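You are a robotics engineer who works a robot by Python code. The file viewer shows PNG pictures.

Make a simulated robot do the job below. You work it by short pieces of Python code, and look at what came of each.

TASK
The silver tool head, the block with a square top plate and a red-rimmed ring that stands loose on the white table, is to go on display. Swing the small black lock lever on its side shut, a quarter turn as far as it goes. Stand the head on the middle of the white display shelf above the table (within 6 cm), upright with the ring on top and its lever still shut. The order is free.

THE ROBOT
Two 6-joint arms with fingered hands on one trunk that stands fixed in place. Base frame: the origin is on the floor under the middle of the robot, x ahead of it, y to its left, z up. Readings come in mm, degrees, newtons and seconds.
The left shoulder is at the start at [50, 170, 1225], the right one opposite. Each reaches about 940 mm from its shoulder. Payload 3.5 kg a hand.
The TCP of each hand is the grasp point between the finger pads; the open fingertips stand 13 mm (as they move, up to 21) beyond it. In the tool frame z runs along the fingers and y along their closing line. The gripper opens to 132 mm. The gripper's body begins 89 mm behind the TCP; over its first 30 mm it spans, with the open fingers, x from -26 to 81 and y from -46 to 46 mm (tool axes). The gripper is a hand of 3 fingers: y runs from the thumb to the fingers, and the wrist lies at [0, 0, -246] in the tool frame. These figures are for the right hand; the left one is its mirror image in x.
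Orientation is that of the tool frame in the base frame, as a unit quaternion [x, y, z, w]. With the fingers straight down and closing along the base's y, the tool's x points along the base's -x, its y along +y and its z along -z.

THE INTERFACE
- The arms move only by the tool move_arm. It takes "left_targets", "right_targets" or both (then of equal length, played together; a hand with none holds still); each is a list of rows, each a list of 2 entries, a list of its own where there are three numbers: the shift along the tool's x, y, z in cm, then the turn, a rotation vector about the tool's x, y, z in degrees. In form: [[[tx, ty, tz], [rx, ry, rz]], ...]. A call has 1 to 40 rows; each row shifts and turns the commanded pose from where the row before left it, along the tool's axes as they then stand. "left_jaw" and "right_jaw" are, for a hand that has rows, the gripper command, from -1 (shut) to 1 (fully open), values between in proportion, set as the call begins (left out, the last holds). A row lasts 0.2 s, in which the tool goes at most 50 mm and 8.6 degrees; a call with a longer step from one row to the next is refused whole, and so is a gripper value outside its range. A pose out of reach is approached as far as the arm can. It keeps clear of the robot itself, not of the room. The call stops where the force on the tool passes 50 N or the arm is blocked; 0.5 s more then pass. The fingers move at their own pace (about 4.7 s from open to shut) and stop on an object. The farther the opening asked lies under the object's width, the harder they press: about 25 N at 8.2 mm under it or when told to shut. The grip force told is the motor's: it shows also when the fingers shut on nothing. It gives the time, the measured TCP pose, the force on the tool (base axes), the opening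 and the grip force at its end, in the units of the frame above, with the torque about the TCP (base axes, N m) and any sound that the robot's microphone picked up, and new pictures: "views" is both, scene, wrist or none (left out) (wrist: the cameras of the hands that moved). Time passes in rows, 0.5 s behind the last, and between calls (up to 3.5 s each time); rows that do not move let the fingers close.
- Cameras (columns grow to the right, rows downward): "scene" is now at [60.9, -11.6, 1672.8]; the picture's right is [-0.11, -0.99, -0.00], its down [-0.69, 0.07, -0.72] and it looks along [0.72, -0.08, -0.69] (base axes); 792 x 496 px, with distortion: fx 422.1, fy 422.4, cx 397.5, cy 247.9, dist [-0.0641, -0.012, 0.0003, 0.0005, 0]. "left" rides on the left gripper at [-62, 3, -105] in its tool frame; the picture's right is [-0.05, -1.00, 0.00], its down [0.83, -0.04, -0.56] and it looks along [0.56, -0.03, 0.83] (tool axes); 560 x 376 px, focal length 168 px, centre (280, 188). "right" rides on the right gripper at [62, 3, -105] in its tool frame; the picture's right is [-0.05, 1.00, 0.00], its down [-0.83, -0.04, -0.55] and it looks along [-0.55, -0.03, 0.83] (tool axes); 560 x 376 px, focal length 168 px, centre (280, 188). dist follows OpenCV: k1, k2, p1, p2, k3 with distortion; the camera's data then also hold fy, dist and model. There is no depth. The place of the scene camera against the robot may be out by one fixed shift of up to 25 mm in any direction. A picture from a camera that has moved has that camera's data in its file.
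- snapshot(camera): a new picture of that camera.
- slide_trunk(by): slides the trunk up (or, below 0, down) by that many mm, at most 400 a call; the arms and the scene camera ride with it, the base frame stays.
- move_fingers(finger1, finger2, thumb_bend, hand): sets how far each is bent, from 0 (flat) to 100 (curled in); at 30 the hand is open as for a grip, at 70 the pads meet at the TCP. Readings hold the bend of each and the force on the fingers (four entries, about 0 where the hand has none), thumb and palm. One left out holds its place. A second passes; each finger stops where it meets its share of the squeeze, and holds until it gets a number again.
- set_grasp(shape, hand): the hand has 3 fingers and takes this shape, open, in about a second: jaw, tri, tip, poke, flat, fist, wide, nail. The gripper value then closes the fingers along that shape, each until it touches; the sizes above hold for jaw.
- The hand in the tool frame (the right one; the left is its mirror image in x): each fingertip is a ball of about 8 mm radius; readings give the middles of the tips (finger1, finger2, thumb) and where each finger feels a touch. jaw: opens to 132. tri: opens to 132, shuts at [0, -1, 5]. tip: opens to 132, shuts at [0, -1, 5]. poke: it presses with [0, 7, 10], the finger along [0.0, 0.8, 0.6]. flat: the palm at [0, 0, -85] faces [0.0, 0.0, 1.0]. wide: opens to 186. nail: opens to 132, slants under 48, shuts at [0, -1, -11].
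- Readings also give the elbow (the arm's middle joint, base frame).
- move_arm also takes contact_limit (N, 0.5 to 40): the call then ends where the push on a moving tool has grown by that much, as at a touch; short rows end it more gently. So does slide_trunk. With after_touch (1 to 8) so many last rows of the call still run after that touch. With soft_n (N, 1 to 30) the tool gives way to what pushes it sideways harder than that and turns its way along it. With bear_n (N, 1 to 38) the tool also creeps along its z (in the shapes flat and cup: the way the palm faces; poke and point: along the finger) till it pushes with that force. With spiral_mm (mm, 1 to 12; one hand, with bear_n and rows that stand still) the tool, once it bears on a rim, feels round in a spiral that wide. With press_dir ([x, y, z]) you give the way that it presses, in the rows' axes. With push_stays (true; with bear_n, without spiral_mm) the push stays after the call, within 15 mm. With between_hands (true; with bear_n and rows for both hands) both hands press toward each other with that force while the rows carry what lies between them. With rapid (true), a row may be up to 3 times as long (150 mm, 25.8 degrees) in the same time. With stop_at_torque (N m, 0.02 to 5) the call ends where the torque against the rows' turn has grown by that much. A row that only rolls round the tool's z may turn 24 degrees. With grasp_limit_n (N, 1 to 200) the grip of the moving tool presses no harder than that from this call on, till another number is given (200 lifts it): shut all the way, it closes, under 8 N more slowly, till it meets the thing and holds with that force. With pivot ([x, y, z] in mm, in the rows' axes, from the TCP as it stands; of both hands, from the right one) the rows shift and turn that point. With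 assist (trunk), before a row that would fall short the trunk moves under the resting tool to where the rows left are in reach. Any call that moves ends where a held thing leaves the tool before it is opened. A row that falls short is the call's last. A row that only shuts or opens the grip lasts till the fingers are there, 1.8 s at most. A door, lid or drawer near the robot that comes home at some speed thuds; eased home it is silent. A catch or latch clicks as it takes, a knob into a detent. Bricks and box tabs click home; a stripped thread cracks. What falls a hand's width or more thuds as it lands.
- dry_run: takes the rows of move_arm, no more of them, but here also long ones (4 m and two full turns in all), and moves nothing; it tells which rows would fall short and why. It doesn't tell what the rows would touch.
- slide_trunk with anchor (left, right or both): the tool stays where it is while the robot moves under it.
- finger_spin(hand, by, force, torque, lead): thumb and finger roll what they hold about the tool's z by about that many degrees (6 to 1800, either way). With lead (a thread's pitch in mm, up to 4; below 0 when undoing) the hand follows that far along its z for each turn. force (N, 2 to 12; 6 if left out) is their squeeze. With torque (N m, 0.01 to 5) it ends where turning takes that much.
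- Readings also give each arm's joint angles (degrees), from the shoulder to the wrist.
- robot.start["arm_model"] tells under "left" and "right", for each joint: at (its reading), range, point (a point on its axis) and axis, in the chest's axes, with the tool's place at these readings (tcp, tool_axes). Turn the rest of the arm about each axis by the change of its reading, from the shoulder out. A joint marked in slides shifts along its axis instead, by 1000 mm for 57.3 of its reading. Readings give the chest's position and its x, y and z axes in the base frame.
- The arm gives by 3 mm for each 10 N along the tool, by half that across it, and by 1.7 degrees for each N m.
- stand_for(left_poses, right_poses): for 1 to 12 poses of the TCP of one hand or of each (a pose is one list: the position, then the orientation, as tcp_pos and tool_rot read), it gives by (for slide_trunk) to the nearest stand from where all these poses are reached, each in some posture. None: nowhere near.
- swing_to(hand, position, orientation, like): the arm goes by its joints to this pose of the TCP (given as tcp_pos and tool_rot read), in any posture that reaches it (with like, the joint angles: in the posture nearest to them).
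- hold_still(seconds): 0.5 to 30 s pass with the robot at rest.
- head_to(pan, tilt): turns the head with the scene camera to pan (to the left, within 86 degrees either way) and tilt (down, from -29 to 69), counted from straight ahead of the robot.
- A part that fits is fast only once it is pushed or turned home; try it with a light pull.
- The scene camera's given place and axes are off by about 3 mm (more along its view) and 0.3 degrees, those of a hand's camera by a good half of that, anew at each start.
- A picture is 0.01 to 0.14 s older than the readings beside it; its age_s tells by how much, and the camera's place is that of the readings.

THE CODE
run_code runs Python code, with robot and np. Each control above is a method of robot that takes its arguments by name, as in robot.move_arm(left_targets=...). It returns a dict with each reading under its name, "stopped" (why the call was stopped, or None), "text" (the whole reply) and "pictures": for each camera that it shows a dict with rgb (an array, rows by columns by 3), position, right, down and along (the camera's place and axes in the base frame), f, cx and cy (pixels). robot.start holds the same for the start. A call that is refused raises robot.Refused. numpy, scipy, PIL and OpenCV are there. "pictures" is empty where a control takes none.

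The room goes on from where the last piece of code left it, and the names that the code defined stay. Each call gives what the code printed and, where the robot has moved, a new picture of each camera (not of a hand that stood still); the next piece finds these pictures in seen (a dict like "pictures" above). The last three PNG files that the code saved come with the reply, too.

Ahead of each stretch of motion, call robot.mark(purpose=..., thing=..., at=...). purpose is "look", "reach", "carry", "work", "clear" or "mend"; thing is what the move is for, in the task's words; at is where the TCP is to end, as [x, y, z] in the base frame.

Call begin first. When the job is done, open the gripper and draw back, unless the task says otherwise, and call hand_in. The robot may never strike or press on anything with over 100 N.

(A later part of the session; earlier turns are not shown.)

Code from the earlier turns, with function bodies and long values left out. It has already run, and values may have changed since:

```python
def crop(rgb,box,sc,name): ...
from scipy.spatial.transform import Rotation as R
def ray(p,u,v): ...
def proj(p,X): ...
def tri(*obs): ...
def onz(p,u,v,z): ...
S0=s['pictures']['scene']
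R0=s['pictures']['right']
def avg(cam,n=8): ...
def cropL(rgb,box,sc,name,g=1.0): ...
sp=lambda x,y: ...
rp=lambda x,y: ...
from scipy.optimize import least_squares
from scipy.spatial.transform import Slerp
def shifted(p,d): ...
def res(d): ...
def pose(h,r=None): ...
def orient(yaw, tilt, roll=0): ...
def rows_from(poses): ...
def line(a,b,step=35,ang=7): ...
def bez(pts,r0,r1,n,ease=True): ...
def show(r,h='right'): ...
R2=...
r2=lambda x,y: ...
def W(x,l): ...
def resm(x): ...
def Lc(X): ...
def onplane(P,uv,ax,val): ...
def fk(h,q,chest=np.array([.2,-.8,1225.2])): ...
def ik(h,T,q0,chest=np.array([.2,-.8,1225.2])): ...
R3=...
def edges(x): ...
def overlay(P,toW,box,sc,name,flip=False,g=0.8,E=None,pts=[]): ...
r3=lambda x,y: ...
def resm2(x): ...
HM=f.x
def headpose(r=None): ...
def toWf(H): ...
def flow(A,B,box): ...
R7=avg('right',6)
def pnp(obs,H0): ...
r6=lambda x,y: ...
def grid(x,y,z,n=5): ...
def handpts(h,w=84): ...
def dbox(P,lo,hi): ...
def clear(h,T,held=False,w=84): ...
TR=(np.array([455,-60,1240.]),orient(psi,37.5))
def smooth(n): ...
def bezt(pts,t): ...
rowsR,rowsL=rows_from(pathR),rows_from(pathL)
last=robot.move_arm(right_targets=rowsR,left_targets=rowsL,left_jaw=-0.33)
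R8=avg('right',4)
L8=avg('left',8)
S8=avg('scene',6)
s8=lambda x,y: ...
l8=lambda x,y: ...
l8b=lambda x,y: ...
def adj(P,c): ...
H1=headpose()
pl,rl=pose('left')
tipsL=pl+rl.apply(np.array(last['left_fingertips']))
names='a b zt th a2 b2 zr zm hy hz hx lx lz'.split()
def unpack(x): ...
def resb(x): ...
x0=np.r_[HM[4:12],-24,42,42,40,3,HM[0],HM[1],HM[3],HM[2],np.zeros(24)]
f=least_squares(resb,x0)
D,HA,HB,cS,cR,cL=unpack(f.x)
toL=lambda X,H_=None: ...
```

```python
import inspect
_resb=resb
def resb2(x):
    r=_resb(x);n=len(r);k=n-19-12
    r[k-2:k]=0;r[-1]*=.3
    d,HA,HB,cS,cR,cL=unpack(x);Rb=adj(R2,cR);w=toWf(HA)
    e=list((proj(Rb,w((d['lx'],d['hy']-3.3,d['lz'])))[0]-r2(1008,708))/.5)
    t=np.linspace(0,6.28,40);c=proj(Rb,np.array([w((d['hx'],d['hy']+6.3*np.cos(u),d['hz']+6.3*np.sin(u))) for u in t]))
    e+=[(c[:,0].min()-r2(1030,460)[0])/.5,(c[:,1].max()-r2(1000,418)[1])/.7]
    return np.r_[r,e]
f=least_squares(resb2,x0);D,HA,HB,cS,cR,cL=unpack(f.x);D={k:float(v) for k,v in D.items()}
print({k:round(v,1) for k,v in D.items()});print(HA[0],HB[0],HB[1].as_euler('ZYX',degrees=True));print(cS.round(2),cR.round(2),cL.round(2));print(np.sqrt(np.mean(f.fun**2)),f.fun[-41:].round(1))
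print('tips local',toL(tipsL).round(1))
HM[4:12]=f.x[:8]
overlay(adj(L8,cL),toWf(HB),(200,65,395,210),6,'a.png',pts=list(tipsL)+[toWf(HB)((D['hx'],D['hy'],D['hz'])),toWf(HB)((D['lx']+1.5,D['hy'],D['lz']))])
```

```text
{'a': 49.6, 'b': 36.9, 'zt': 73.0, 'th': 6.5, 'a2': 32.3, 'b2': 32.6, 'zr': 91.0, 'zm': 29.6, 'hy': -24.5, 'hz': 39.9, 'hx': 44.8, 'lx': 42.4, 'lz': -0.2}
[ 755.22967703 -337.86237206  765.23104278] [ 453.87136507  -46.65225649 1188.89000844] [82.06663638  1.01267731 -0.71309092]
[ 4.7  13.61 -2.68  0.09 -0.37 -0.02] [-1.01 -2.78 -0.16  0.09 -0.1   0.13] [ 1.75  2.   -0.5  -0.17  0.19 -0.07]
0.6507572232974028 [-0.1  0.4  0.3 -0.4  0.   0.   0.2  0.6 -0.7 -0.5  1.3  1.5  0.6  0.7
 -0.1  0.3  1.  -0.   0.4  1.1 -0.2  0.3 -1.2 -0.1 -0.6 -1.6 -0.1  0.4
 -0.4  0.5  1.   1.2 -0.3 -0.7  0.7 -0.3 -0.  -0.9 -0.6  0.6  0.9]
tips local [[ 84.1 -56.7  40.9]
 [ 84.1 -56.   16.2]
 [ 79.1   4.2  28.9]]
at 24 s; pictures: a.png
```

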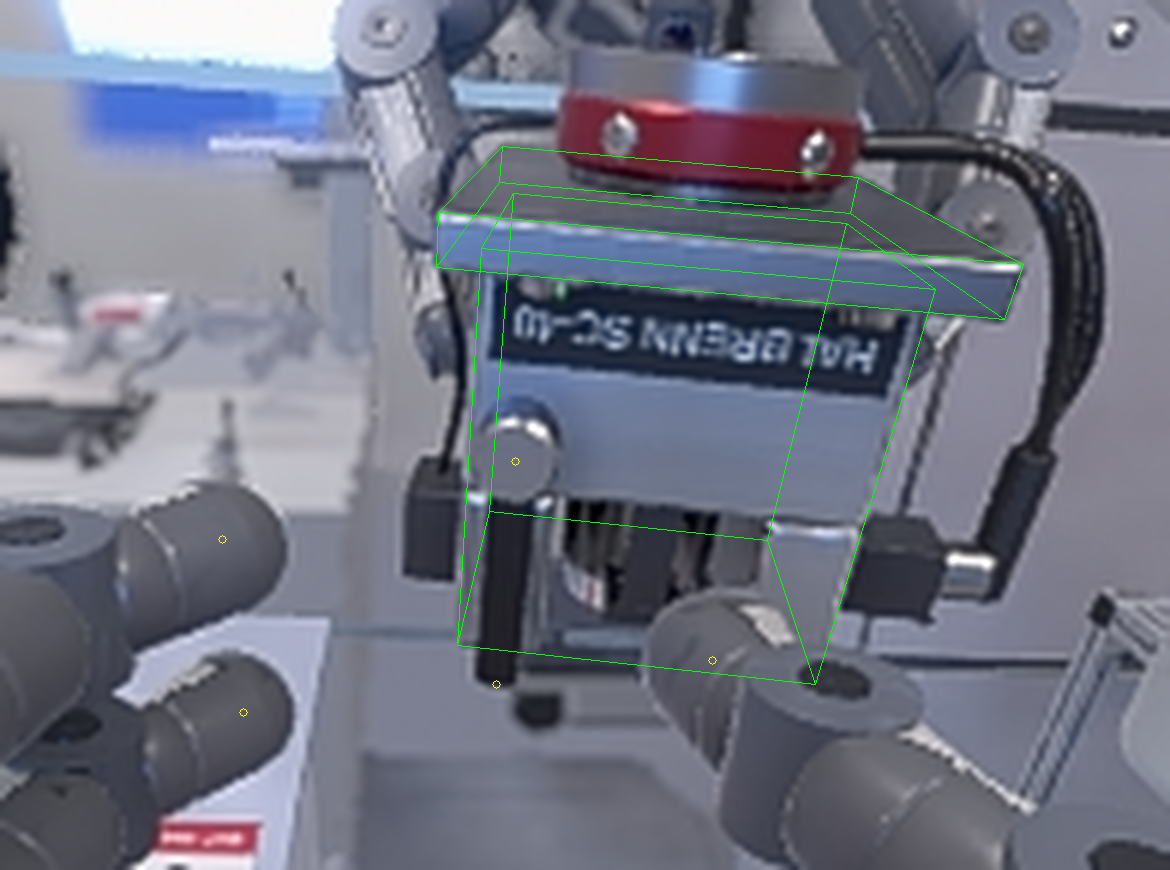

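```python
pr8=pose('right');rel=(pr8[1].inv().apply(HB[0]-pr8[0]),pr8[1].inv()*HB[1])
RLw=HB[1]*orient(-180-1.5,90)
tipU=np.array(last['left_fingertips'][0])
def leftfor(l): return (toWf(HB)(l)-RLw.apply(tipU),RLw)
def ball(th,r=28,x=43.5,off=11.8):
    t=np.radians(th);return np.array([x,D['hy']+r*np.sin(t)-off*np.cos(t),D['hz']-r*np.cos(t)-off*np.sin(t)])
for th in (0,45,90):
    T=leftfor(ball(th));print(th,T[0].round(),ik('left',T,last['left_joint angles']),clear('left',T,w=72),toL(T[0]+T[1].apply(last['left_fingertips'])).round(1).tolist())
T=leftfor(ball(0,off=17));print(clear('left',T,w=72))
p0,r0=pose('left')
path=bez([p0,leftfor(ball(0,off=20,x=64))[0],T[0]],r0,T[1],7)
robot.mark(purpose='reach',thing='black lock lever',at=T[0].round().tolist())
last=robot.move_arm(left_targets=rows_from(path),contact_limit=3);show(last,'left');print(last['right_wrist_force'],last['right_tcp_pos'])
def tipsnow():
    p,q=pose('left');return p+q.apply(np.array(last['left_fingertips']))
print(toL(tipsnow()).round(1))
L9=avg('left',6)
overlay(adj(L9,cL),toWf(HB),(190,20,410,220),5,'a.png',pts=list(tipsnow())+[toWf(HB)((D['hx'],D['hy'],D['hz'])),toWf(HB)((D['lx']+1.5,D['hy'],D['lz']))])
```

```text
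0 [ 467.    2. 1187.] [   9.3   84.7    0.     2.6   89.2 -108.8   -6. ] (44, 18) [[43.5, -36.3, 11.9], [43.0, -35.8, -12.8], [45.8, 24.7, -0.8]]
45 [ 444.    5. 1187.] [  10.2   84.4    0.     1.4   89.  -109.6   -6.3] (67, 18) [[43.5, -13.0, 11.7], [43.0, -12.6, -13.0], [45.8, 48.0, -1.0]]
90 [ 427.    8. 1203.] [  11.    86.3    0.     0.4   89.7 -110.4   -4.3] (84, 36) [[43.5, 3.5, 28.1], [43.0, 4.0, 3.4], [45.8, 64.5, 15.4]]
(39, 18)
stopped None
  tcp_pos [473.2, 1.9, 1187.4]
  tool_rot [-0.536, -0.451, 0.54, -0.467]
  wrist_force [0.2, -0.3, -0.5]
  ft_torque [0.0, 0.02, 0.02]
  grip_width 42.1
  finger_force 0.0
  finger forces [0.0, 0.0, 0.1, 0.0, 0.0, 0.0]
  fingertips [[-12.6, 30.2, 5.7], [12.1, 29.8, 6.2], [0.1, -30.8, 5.0]]
  joint angles [9.3, 85.0, 0.0, 2.8, 89.5, -108.5, -5.7]
  chest [1.4, 0.6, 1224.7]
  > left joints allow a turn about the tool's z of: [160.0, -170.0]
[-0.2, -0.3, -8.5] [452.8, -58.3, 1237.3]
[[ 44.5 -42.5  11.9]
 [ 44.  -42.1 -12.8]
 [ 46.4  18.5  -0.9]]
at 26 s; pictures: scene, left, a.png
```

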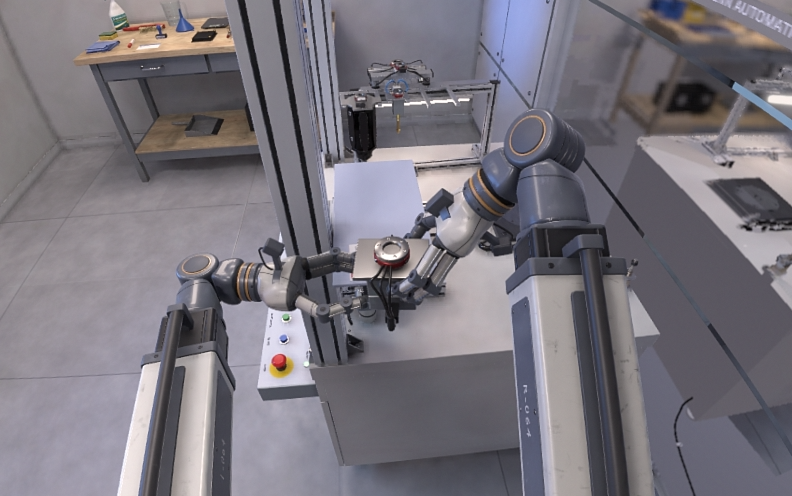

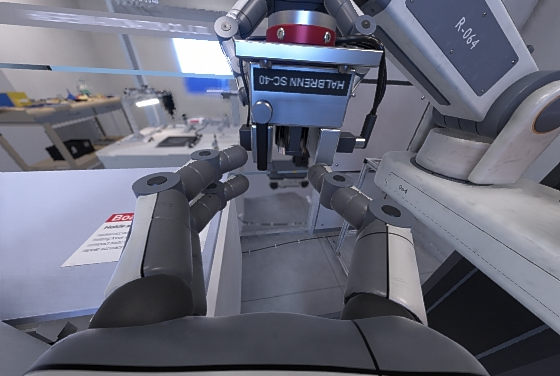

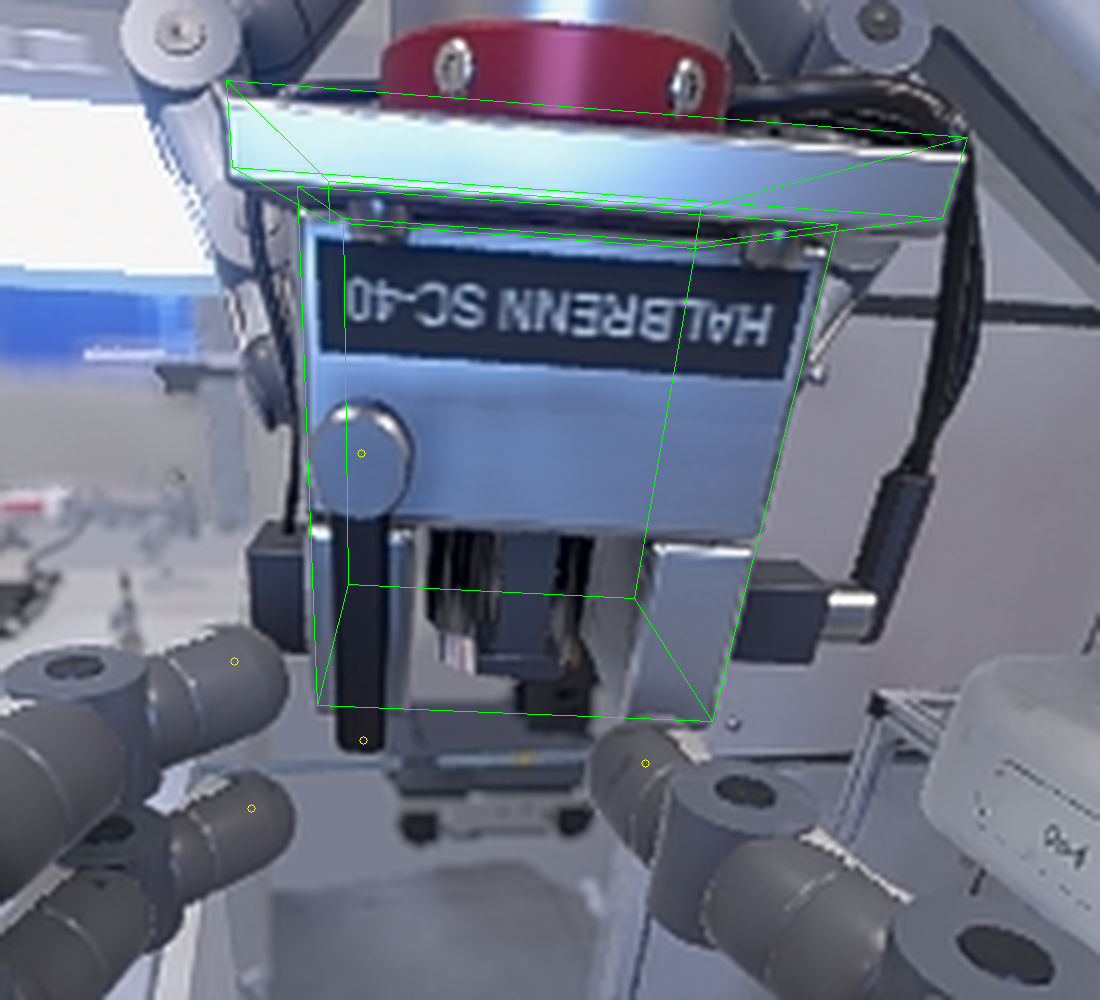

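```python
path=[pose('left'),leftfor(ball(0,x=43,off=13))]+[leftfor(ball(t,x=43)) for t in (3,9,16,24,32,40)]
robot.mark(purpose='work',thing='black lock lever',at=leftfor(ball(90,x=43))[0].round().tolist())
last=robot.move_arm(left_targets=rows_from(path),contact_limit=4);show(last,'left');print(last['right_wrist_force'],last['right_ft_torque'],last['right_tcp_pos'])
print(toL(tipsnow()).round(1))
L10=avg('left',4)
overlay(adj(L10,cL),toWf(HB),(170,20,390,220),5,'a.png',pts=list(tipsnow()))
```

```text
stopped stopped in row 7 (left hand): the force on the tool changed by as much as was asked; the commanded pose now lies on the row's line, as far along as the tool got
  tcp_pos [456.7, 3.4, 1184.3]
  tool_rot [-0.537, -0.45, 0.543, -0.463]
  wrist_force [3.5, -0.8, 0.3]
  ft_torque [0.0, 0.02, 0.03]
  grip_width 42.4
  finger_force 0.1
  finger forces [2.8, 0.1, 0.0, 0.0, 0.0, 0.0]
  fingertips [[-11.9, 31.4, 5.0], [12.1, 29.8, 6.2], [0.1, -30.8, 5.0]]
  joint angles [9.7, 84.5, 0.0, 2.0, 89.2, -109.3, -6.1]
  chest [1.3, 0.7, 1224.7]
  > left joints allow a turn about the tool's z of: [160.0, -170.0]
  > stopped in row 7 (left hand): the force on the tool changed by as much as was asked; the commanded pose now lies on the row's line, as far along as the tool got
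[-2.5, 0.1, -8.6] [-0.13, 0.1, 0.2] [450.9, -59.8, 1238.8]
[[ 44.1 -27.1   8.1]
 [ 43.  -25.4 -15.9]
 [ 45.9  35.1  -3.6]]
at 28 s; pictures: scene, left, a.png
```

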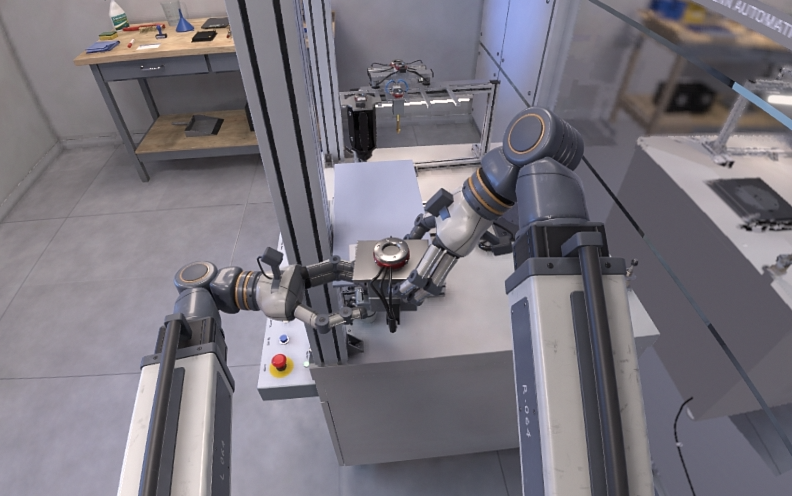

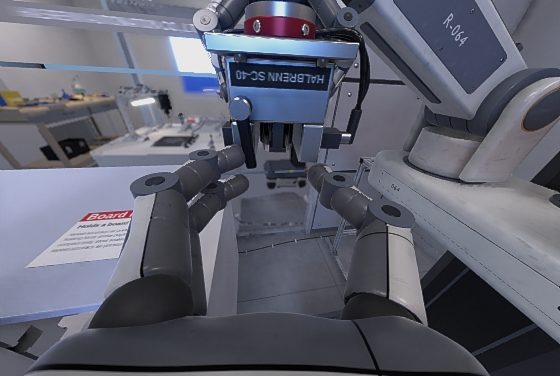

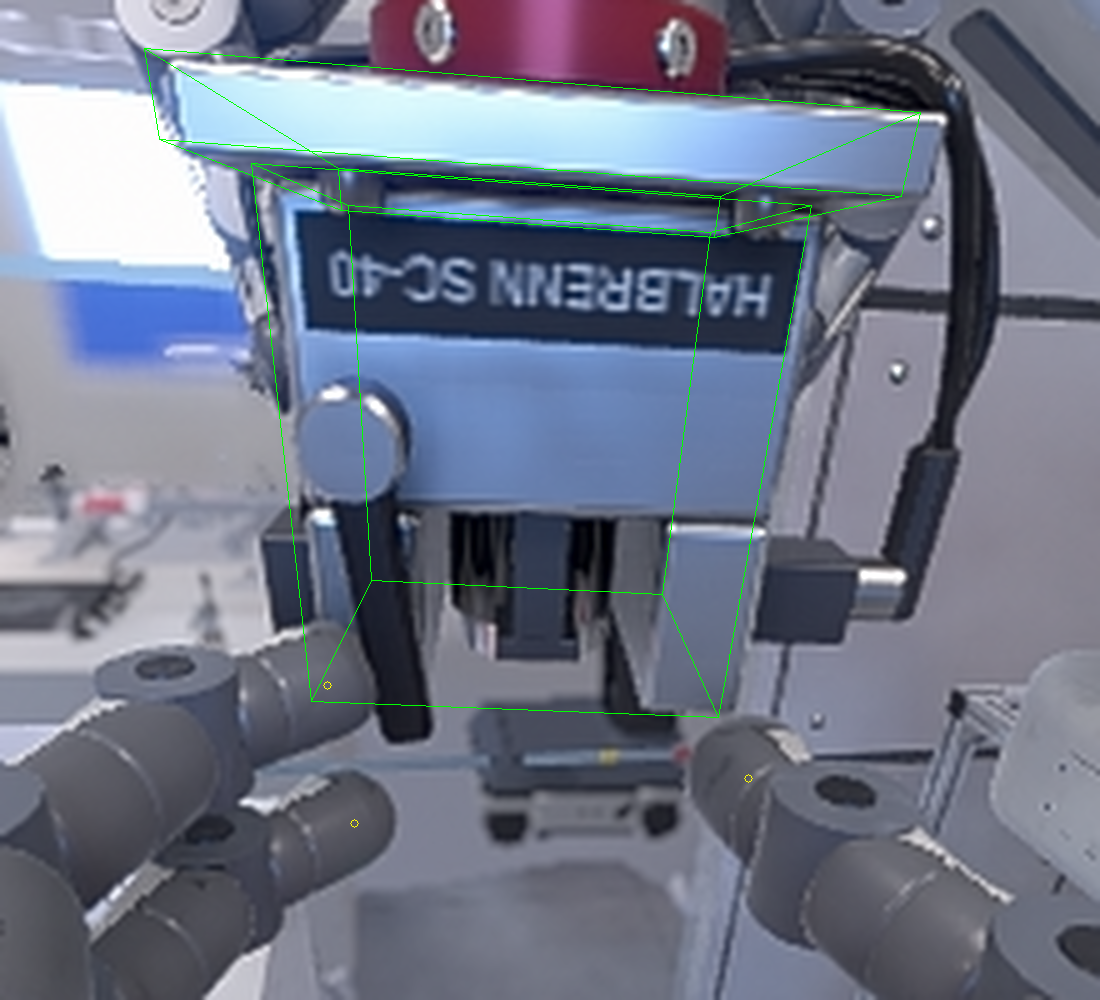

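```python
def ball2(th,r=29): return ball(th,r=r,x=43.5,off=8.3)
print(ball2(13))
path=[pose('left')]+[leftfor(ball2(t)) for t in (20,27,34,41,48,55)]
last=robot.move_arm(left_targets=rows_from(path),contact_limit=4);show(last,'left');print(last['right_wrist_force'],last['right_ft_torque'],last['right_tcp_pos'])
print(toL(tipsnow()).round(1))
L11=avg('left',4)
overlay(adj(L11,cL),toWf(headpose()),(150,20,370,220),5,'a.png',pts=list(tipsnow()))
```

```text
[ 43.5        -26.01690578   9.76358052]
stopped None
  tcp_pos [435.8, 5.8, 1191.7]
  tool_rot [-0.538, -0.448, 0.541, -0.466]
  wrist_force [2.3, 0.0, -1.4]
  ft_torque [0.01, 0.07, 0.01]
  grip_width 41.9
  finger_force 0.0
  finger forces [2.0, 0.0, 0.0, 0.0, 0.0, 0.0]
  fingertips [[-11.7, 28.8, 4.8], [12.1, 29.8, 6.2], [0.1, -30.8, 5.0]]
  joint angles [10.5, 85.1, 0.0, 0.8, 89.3, -110.1, -5.9]
  chest [1.3, 0.7, 1224.7]
  > left joints allow a turn about the tool's z of: [160.0, -170.0]
[-1.9, 1.2, -8.2] [-0.07, 0.03, 0.12] [451.1, -60.1, 1238.7]
[[43.9 -3.5 15.8]
 [42.4 -4.6 -8. ]
 [45.2 56.   3.8]]
at 30 s; pictures: scene, left, a.png
```

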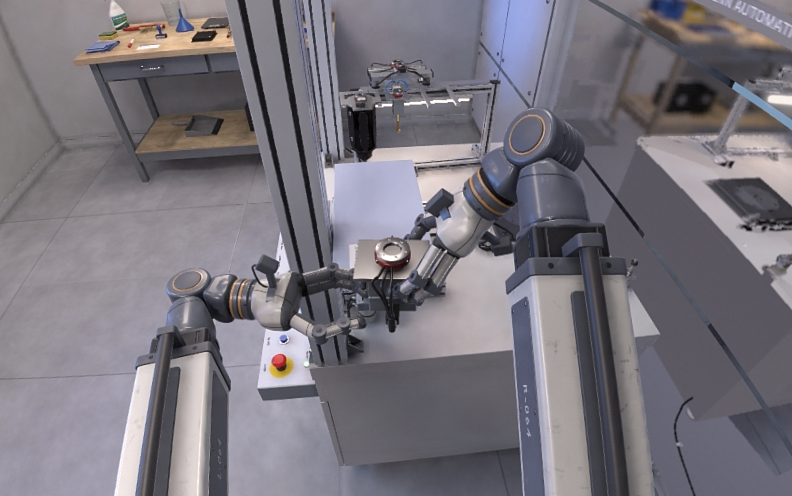

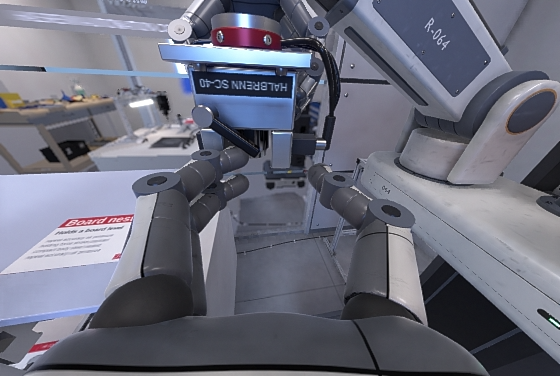

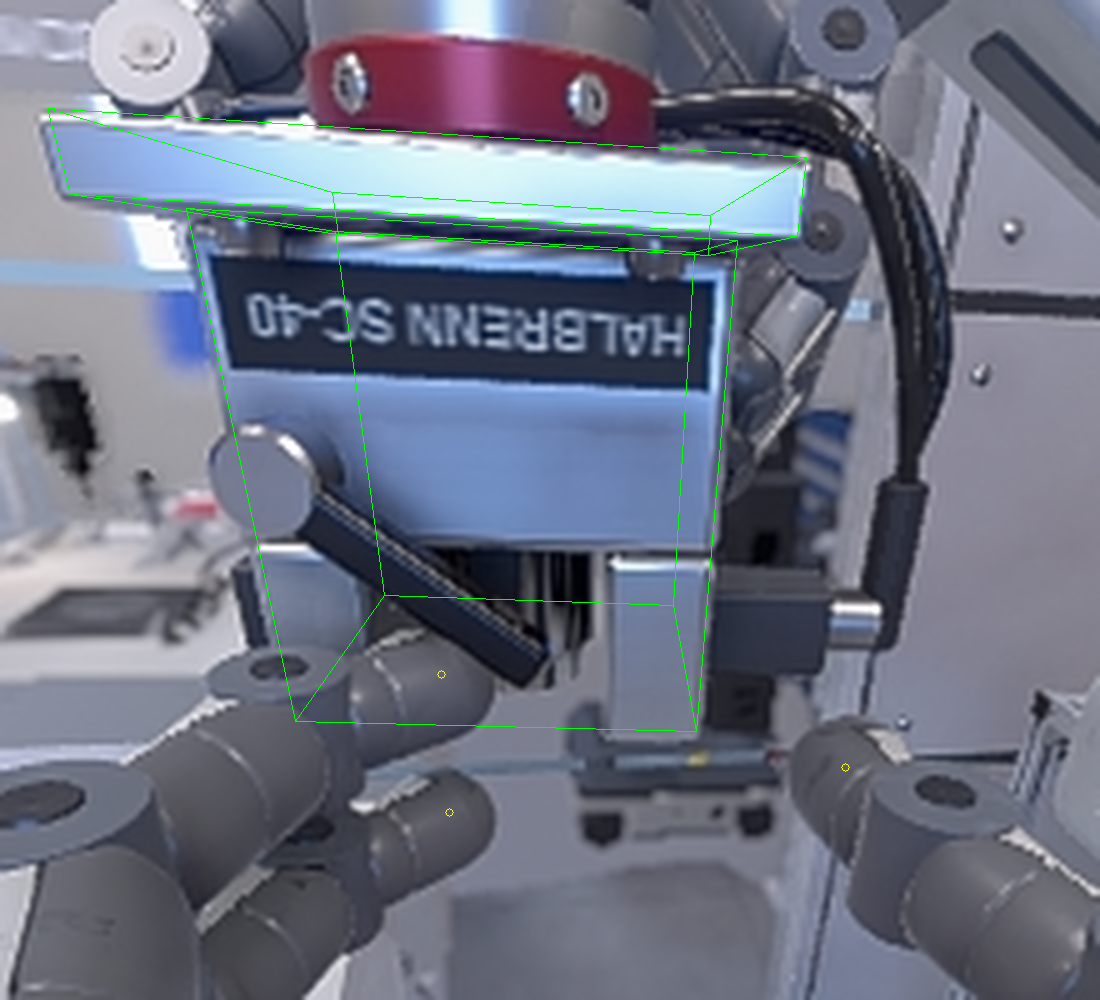

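```python
path=[pose('left')]+[leftfor(ball2(t,r)) for t,r in ((62,28.5),(70,28),(78,28),(85,28),(89,28),(92,28),(95,28),(98,28))]
last=robot.move_arm(left_targets=rows_from(path),contact_limit=5);show(last,'left');print(last['right_wrist_force'],last['right_ft_torque'],last['right_tcp_pos'])
print(toL(tipsnow()).round(1))
L12=avg('left',4)
Hc=headpose();w=toWf(Hc)
overlay(adj(L12,cL),w,(140,40,360,240),5,'a.png',E=edges(HM)+[((44,D['hy'],D['hz']),(44,D['hy']+41,D['hz']))],pts=list(tipsnow()))
```

```text
stopped None
  tcp_pos [427.3, 7.7, 1210.9]
  tool_rot [-0.538, -0.45, 0.541, -0.463]
  wrist_force [0.0, 0.0, -2.7]
  ft_torque [0.02, 0.05, -0.03]
  grip_width 41.9
  finger_force 0.2
  finger forces [2.6, 0.0, 0.1, 0.1, 0.0, 0.0]
  fingertips [[-11.7, 28.8, 4.8], [12.1, 29.8, 6.2], [0.1, -30.8, 5.0]]
  joint angles [11.1, 87.5, 0.0, 0.3, 90.1, -110.6, -3.0]
  chest [1.3, 0.7, 1224.7]
  > left joints allow a turn about the tool's z of: [160.0, -170.0]
  > heard: click
[0.0, 0.3, -6.6] [0.02, -0.02, 0.0] [452.1, -59.5, 1238.8]
[[44.1  4.9 35. ]
 [42.8  3.9 11.2]
 [45.6 64.5 23.3]]
at 32 s; pictures: scene, left, a.png
```

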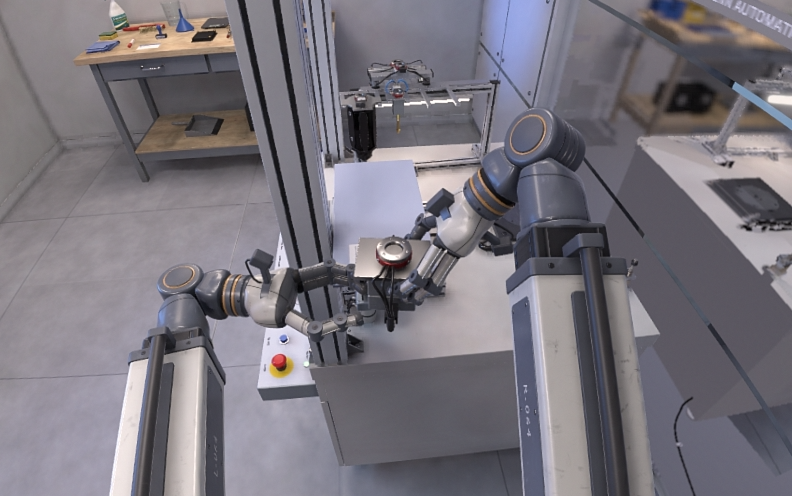

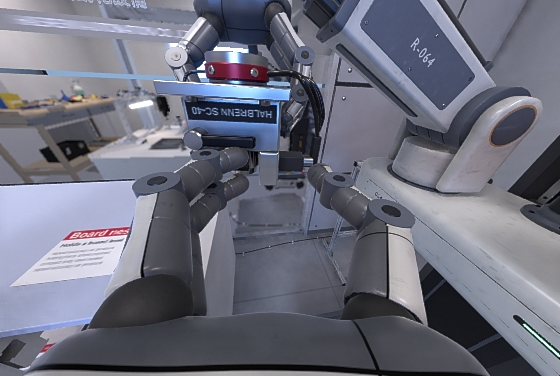

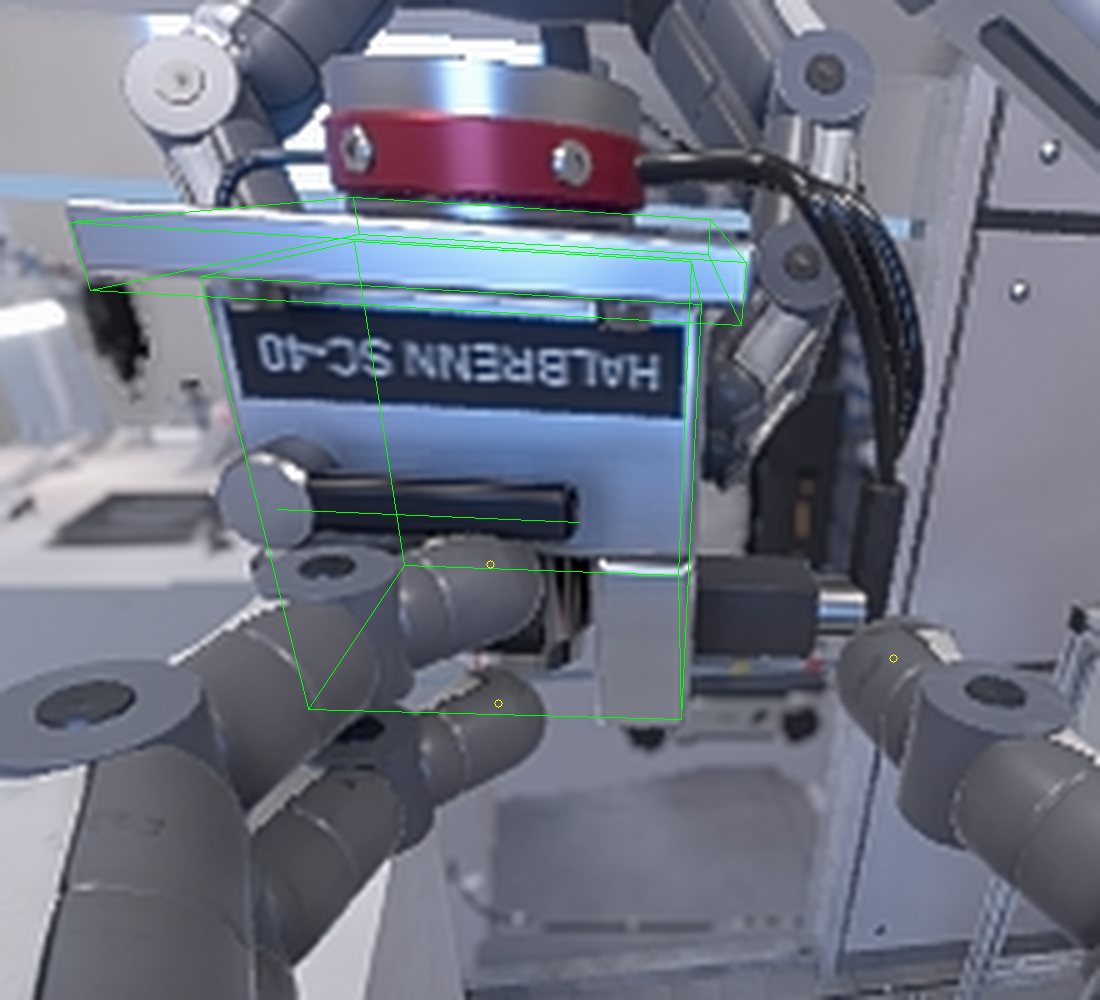

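```python
p0,r0=pose('left');up=HB[1].apply([0,0,1])
last=robot.move_arm(left_targets=rows_from([(p0+up*k,r0) for k in (0,1.2,2.4,3.5)]),contact_limit=3);show(last,'left');print(last['right_wrist_force'],last['right_ft_torque'],last['right_tcp_pos'])
print(toL(tipsnow()).round(1))
L13=avg('left',4)
A=np.vstack([L12['rgb'][95:165,175:295],L13['rgb'][95:165,175:295]])
cropL(A,(0,0,120,140),8,'a.png',0.8)
```

```text
stopped None
  tcp_pos [426.3, 9.8, 1212.9]
  tool_rot [-0.538, -0.449, 0.542, -0.463]
  wrist_force [0.0, -0.5, -4.4]
  ft_torque [0.08, 0.11, 0.0]
  grip_width 42.3
  finger_force 0.1
  finger forces [4.1, 0.0, 0.1, 0.0, 0.1, 0.1]
  fingertips [[-11.7, 29.3, 5.6], [12.1, 29.8, 6.2], [0.1, -30.8, 5.0]]
  joint angles [11.1, 88.0, 0.0, 0.2, 90.3, -110.7, -2.5]
  chest [1.3, 0.7, 1224.7]
  > left joints allow a turn about the tool's z of: [170.0, -170.0]
[-0.3, 0.2, -3.7] [0.11, 0.0, -0.06] [452.1, -59.5, 1239.1]
[[45.2  5.6 37. ]
 [44.6  5.2 13.2]
 [47.6 65.7 25.3]]
at 33 s; pictures: scene, left, a.png
```

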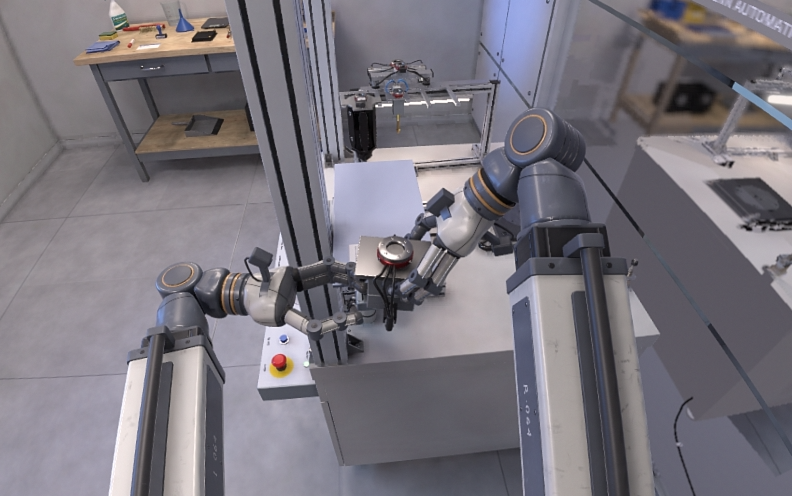

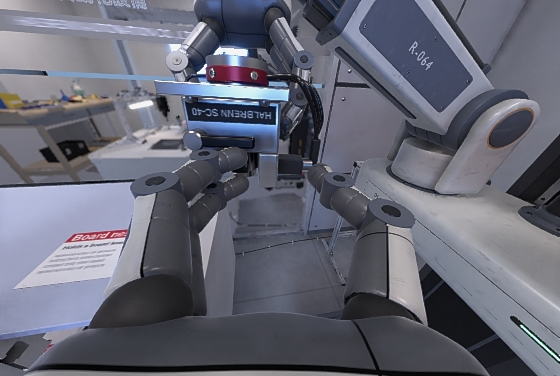

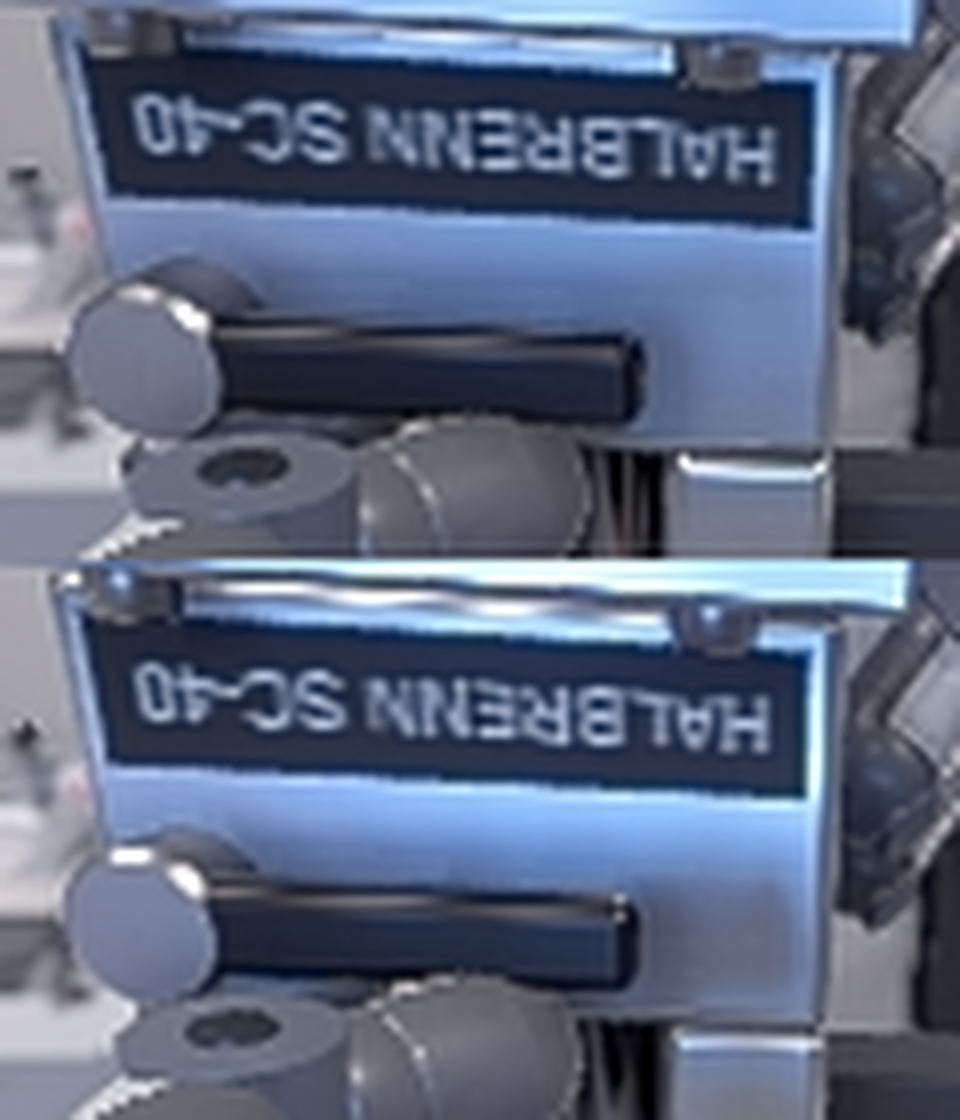

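```python
p0,r0=pose('left');TLc=(np.array([455,110,1212.]),orient(-87,90))
print(ik('left',TLc,last['left_joint angles']),clear('left',TLc))
sl=Slerp([0,1],R.concatenate([r0,TLc[1]]))
path=[(bezt([p0,p0+[2,8,-14],p0+[8,50,-8],TLc[0]],t),sl(t**2)) for t in np.linspace(0,1,9)]
rows=rows_from(path);d=robot.dry_run(left_targets=rows);print(d['text'])
if 'every row' in d['text']:
    robot.mark(purpose='clear',thing='black lock lever',at=TLc[0].tolist())
    last=robot.move_arm(left_targets=rows,left_jaw=1);show(last,'left');show(last)
    L14=avg('left',6);R14=avg('right',6);S14=avg('scene',4)
    overlay(adj(L14,cL),toWf(headpose()),(230,70,400,200),7,'a.png')
    cropL(R14['rgb'][::-1,::-1],(180,110,380,280),6,'b.png',0.8)
```

```text
[  25.4   88.2    0.     0.8   89.2 -112.4   -2. ] (57, 63)
every row is in reach
left fingertips at the last pose, as now bent (base frame): [[484.0, 105.0, 1225.0], [484.0, 104.0, 1201.0], [423.0, 102.0, 1213.0]]
stopped None
  tcp_pos [454.3, 107.7, 1213.3]
  tool_rot [0.485, 0.512, -0.488, 0.514]
  wrist_force [0.2, -0.6, -0.1]
  ft_torque [0.01, -0.01, 0.02]
  grip_width 131.9
  finger_force 0.1
  finger forces [0.0, 0.0, 0.0, 0.1, 0.0, 0.0]
  fingertips [[-11.3, 73.7, 5.0], [11.6, 74.2, 5.9], [0.0, -75.6, 4.3]]
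  joint angles [25.2, 88.5, 0.0, 0.7, 89.7, -112.3, -1.5]
  chest [1.3, 0.8, 1224.7]
  > left joints allow a turn about the tool's z of: [170.0, -170.0]
stopped None
  tcp_pos [450.9, -58.7, 1238.1]
  tool_rot [-0.624, 0.714, 0.208, 0.241]
  wrist_force [-0.3, 0.0, -8.3]
  ft_torque [-0.16, -0.03, -0.01]
  grip_width 59.7
  finger_force 24.8
  finger forces [12.5, 12.1, 0.1, 0.1, 24.6, 0.1]
  fingertips [[12.4, 40.0, 5.3], [-12.3, 39.8, 4.4], [-0.1, -36.0, 4.0]]
  joint angles [5.4, 118.9, 0.0, 0.9, 40.3, -111.1, -160.2]
  chest [1.3, 0.8, 1224.7]
  > left joints allow a turn about the tool's z of: [170.0, -170.0]
at 35 s; pictures: scene, left, a.png, b.png
```

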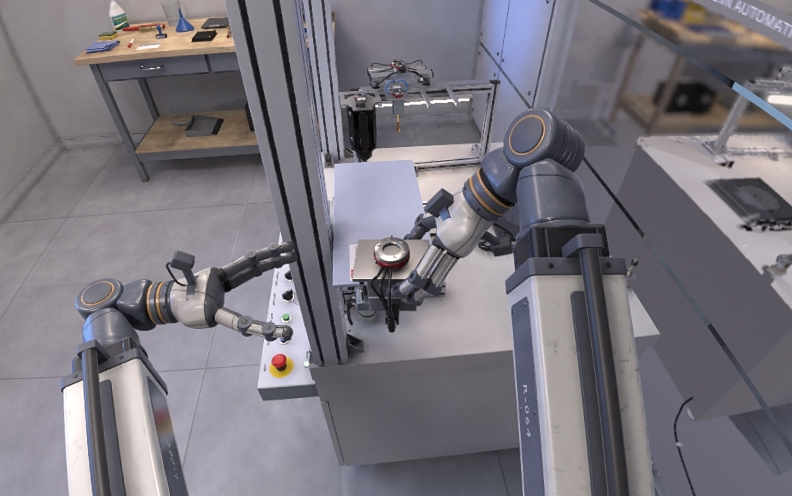

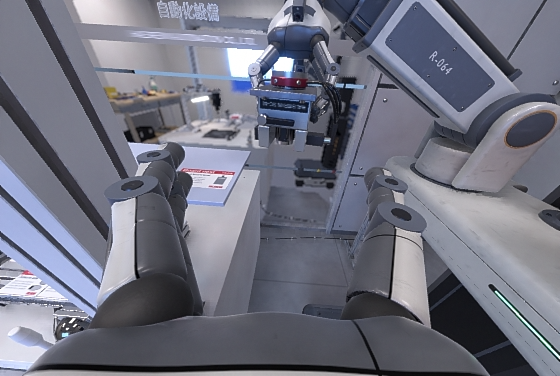

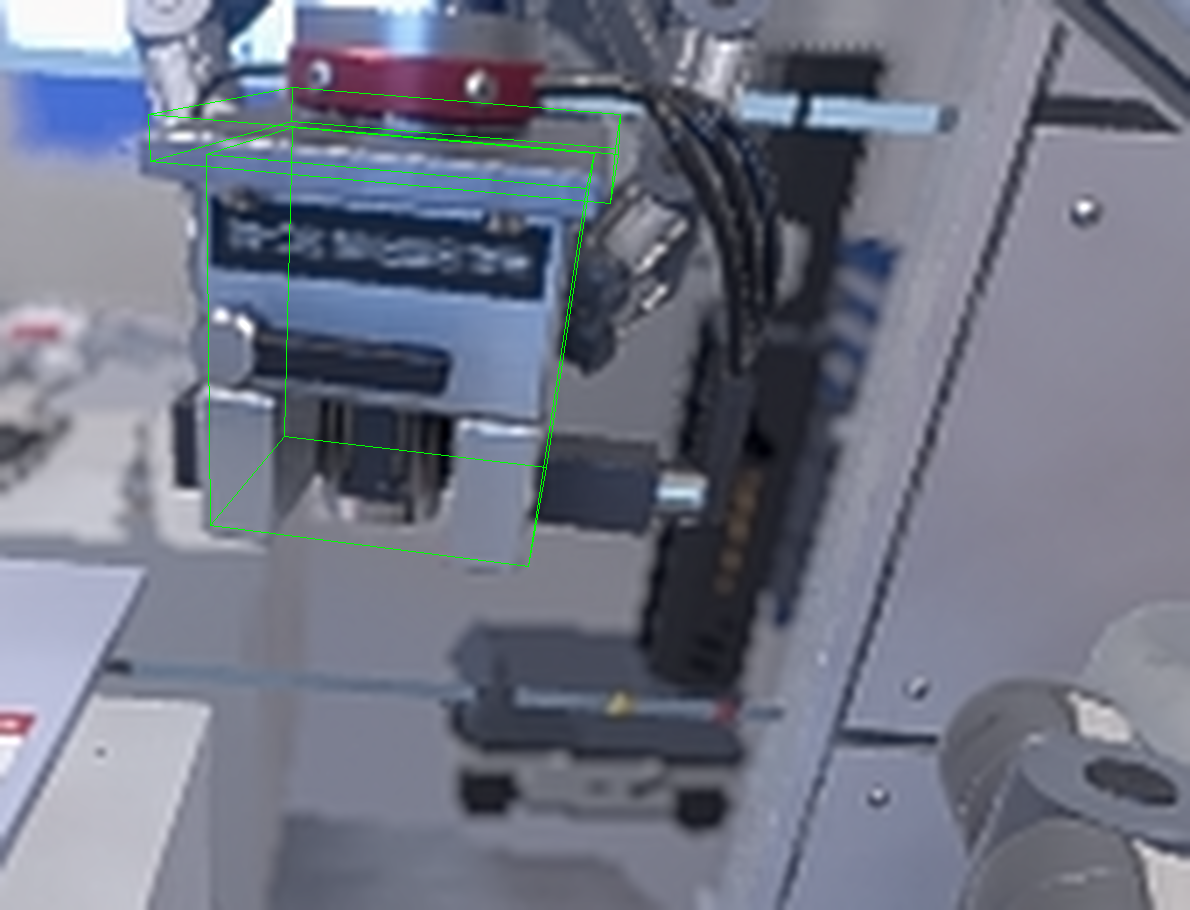

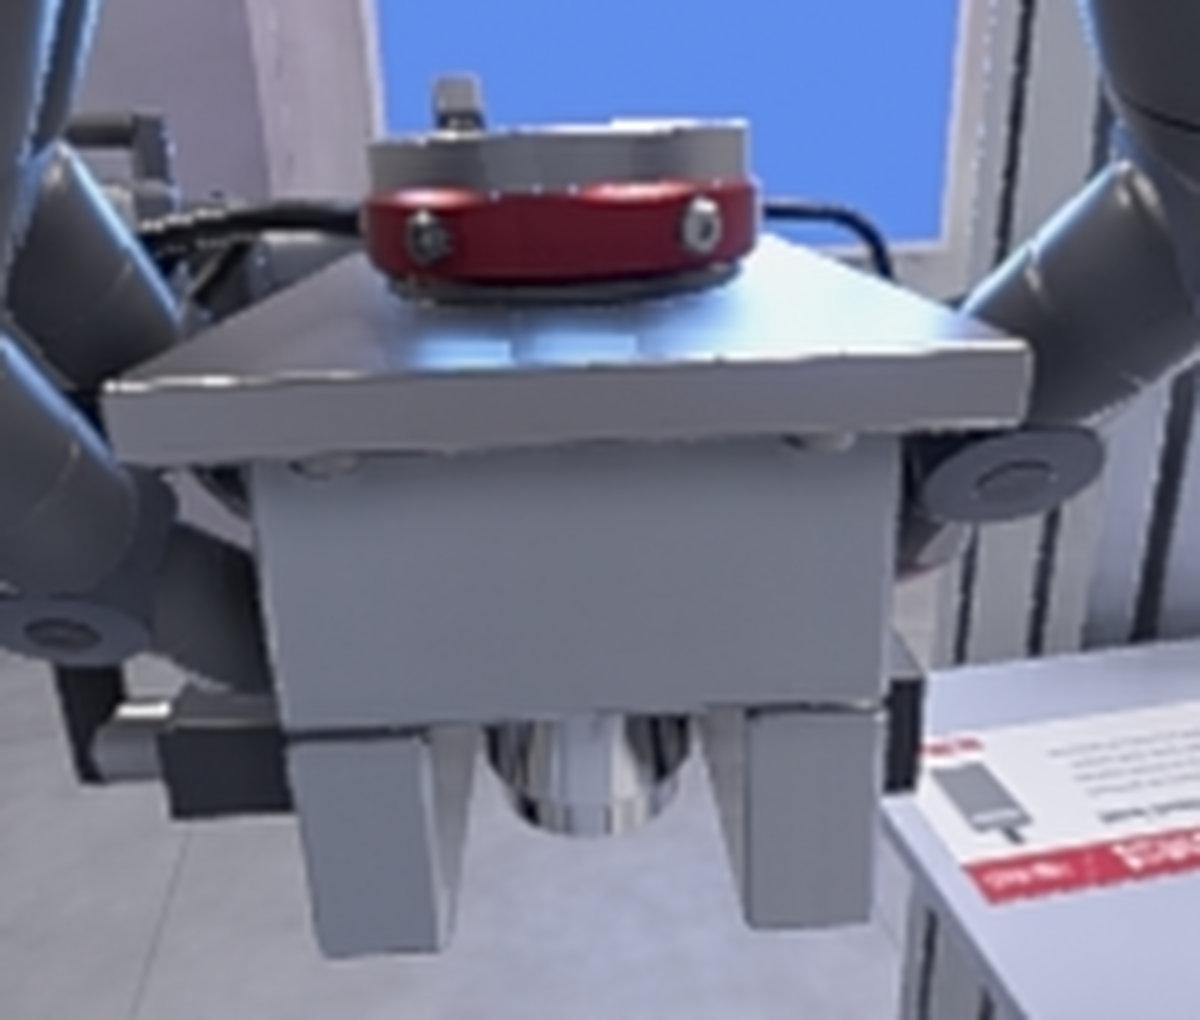

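```python
Sa=adj(S0,cS);La=adj(L8,cL);Lb=adj(L14,cL);Ra=adj(R0,cR)
NR=tri((Sa,438.5,276.5),(La,180+375/5-.5,90+391/5-.5),(Lb,230+145/7-.5,70+568/7-.5))
FR=tri((Sa,411.7,159.8),(La,61.5,162),(Ra,463.8,330.2))
FL=tri((Sa,333.8,164),(Ra,526.6,329.8))
NL=tri((Sa,332.6,284.8),(adj(R14,cR),*r6(885,798)))
print(NR,FR,FL,NL,sep='\n')
C=np.mean([NR[0],FR[0],FL[0],NL[0]],0);print('centre',C)
Rh=R.from_euler('z',85,degrees=True)*R.from_euler('y',-0.3,degrees=True)
def tcpfor(ph):
    r=Rh*rel[1].inv();return (np.array(ph,float)-r.apply(rel[0]),r)
TP=tcpfor(C);TA=tcpfor(C+[0,0,15])
print(TP[0],ik('right',TP,last['right_joint angles']))
p0,r0=pose('right');sl=Slerp([0,1],R.concatenate([r0,TA[1]]))
pathP=[(bezt([p0,[600,-65,1243],TA[0]+[0,0,40],TA[0]],t),sl(min(1,t))) for t in smooth(15)]
print([clear('right',T,True) for T in pathP]);rowsP=rows_from(pathP)
print(robot.dry_run(right_targets=rowsP)['text'])
```

```text
(array([ 525.3, -130.5, 1134.9]), [0.4, 0.9, 1.1])
(array([ 876.6, -139.2, 1137.1]), [12.8, 15.2, 6.9])
(array([ 895.3,   49.5, 1137.8]), [1.6, 1.6])
(array([ 555.5,   52.5, 1095.4]), [3.4, 3.4])
centre [ 713.175  -41.925 1126.3  ]
[ 713.19712118  -54.66641467 1174.42152687] [   3.4  102.1    0.    14.2   39.3  -98.7 -170.9]
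[(109, 50), (105, 49), (92, 49), (76, 49), (62, 49), (57, 48), (53, 46), (48, 43), (45, 38), (42, 32), (42, 26), (41, 19), (41, 12), (41, 6), (41, 2), (41, 0)]
every row is in reach
right fingertips at the last pose, as now bent (base frame): [[674.0, -57.0, 1178.0], [675.0, -39.0, 1193.0], [750.0, -55.0, 1186.0]]
at 35 s; pictures: scene
```

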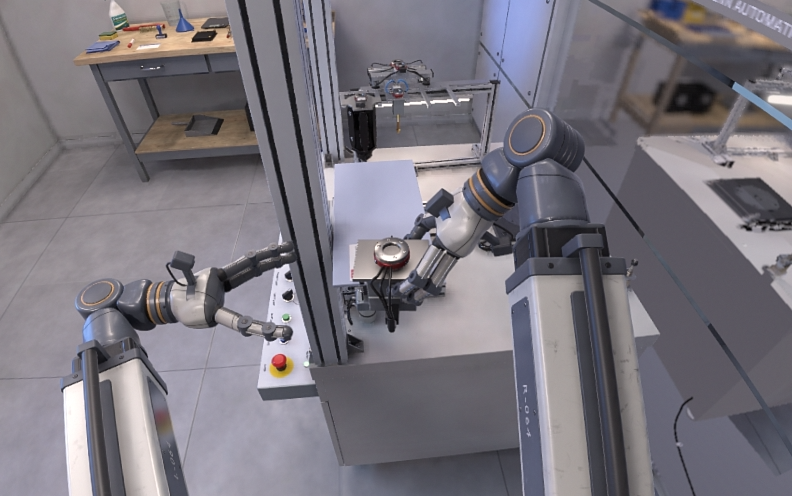

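```python
cs=[onz(Sa,*uv,1136.5) for uv in [(332.6,284.8),(438.5,276.5),(411.7,159.8),(333.8,164)]];print(cs)
C=np.mean(cs,0);print(C)
E=[(cs[i],cs[(i+1)%4]) for i in range(4)]
overlay(La,lambda l:l,(0,100,300,376),3,'a.png',E=E,pts=[C])
overlay(adj(R14,cR),lambda l:l,(0,0,300,200),3,'b.png',E=E,pts=[C])
Rh=R.from_euler('z',78,degrees=True)*R.from_euler('y',-0.3,degrees=True)
TP=tcpfor(C);TA=tcpfor(C+[0,0,15])
print(TP[0],ik('right',TP,last['right_joint angles']))
p0,r0=pose('right');sl=Slerp([0,1],R.concatenate([r0,TA[1]]))
pathP=[(bezt([p0,[600,-65,1243],TA[0]+[0,0,40],TA[0]],t),sl(min(1,t))) for t in smooth(15)]
print([clear('right',T,True) for T in pathP]);rowsP=rows_from(pathP)
print(robot.dry_run(right_targets=rowsP)['text'])
```

```text
[array([ 523.2,   48.4, 1136.5]), array([ 523.3, -130. , 1136.5]), array([ 892.4, -130.7, 1136.5]), array([ 894.4,   50. , 1136.5])]
[ 708.325  -40.575 1136.5  ]
[ 706.79416846  -53.22413799 1184.62152687] [   3.1  103.5    0.    12.9   38.5  -95.3 -164.6]
[(109, 50), (105, 49), (92, 49), (76, 49), (62, 49), (58, 49), (52, 49), (46, 47), (39, 44), (36, 40), (35, 34), (33, 28), (32, 22), (32, 16), (32, 12), (31, 10)]
every row is in reach
right fingertips at the last pose, as now bent (base frame): [[667.0, -51.0, 1188.0], [671.0, -33.0, 1203.0], [743.0, -58.0, 1196.0]]
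at 35 s; pictures: scene, a.png, b.png
```

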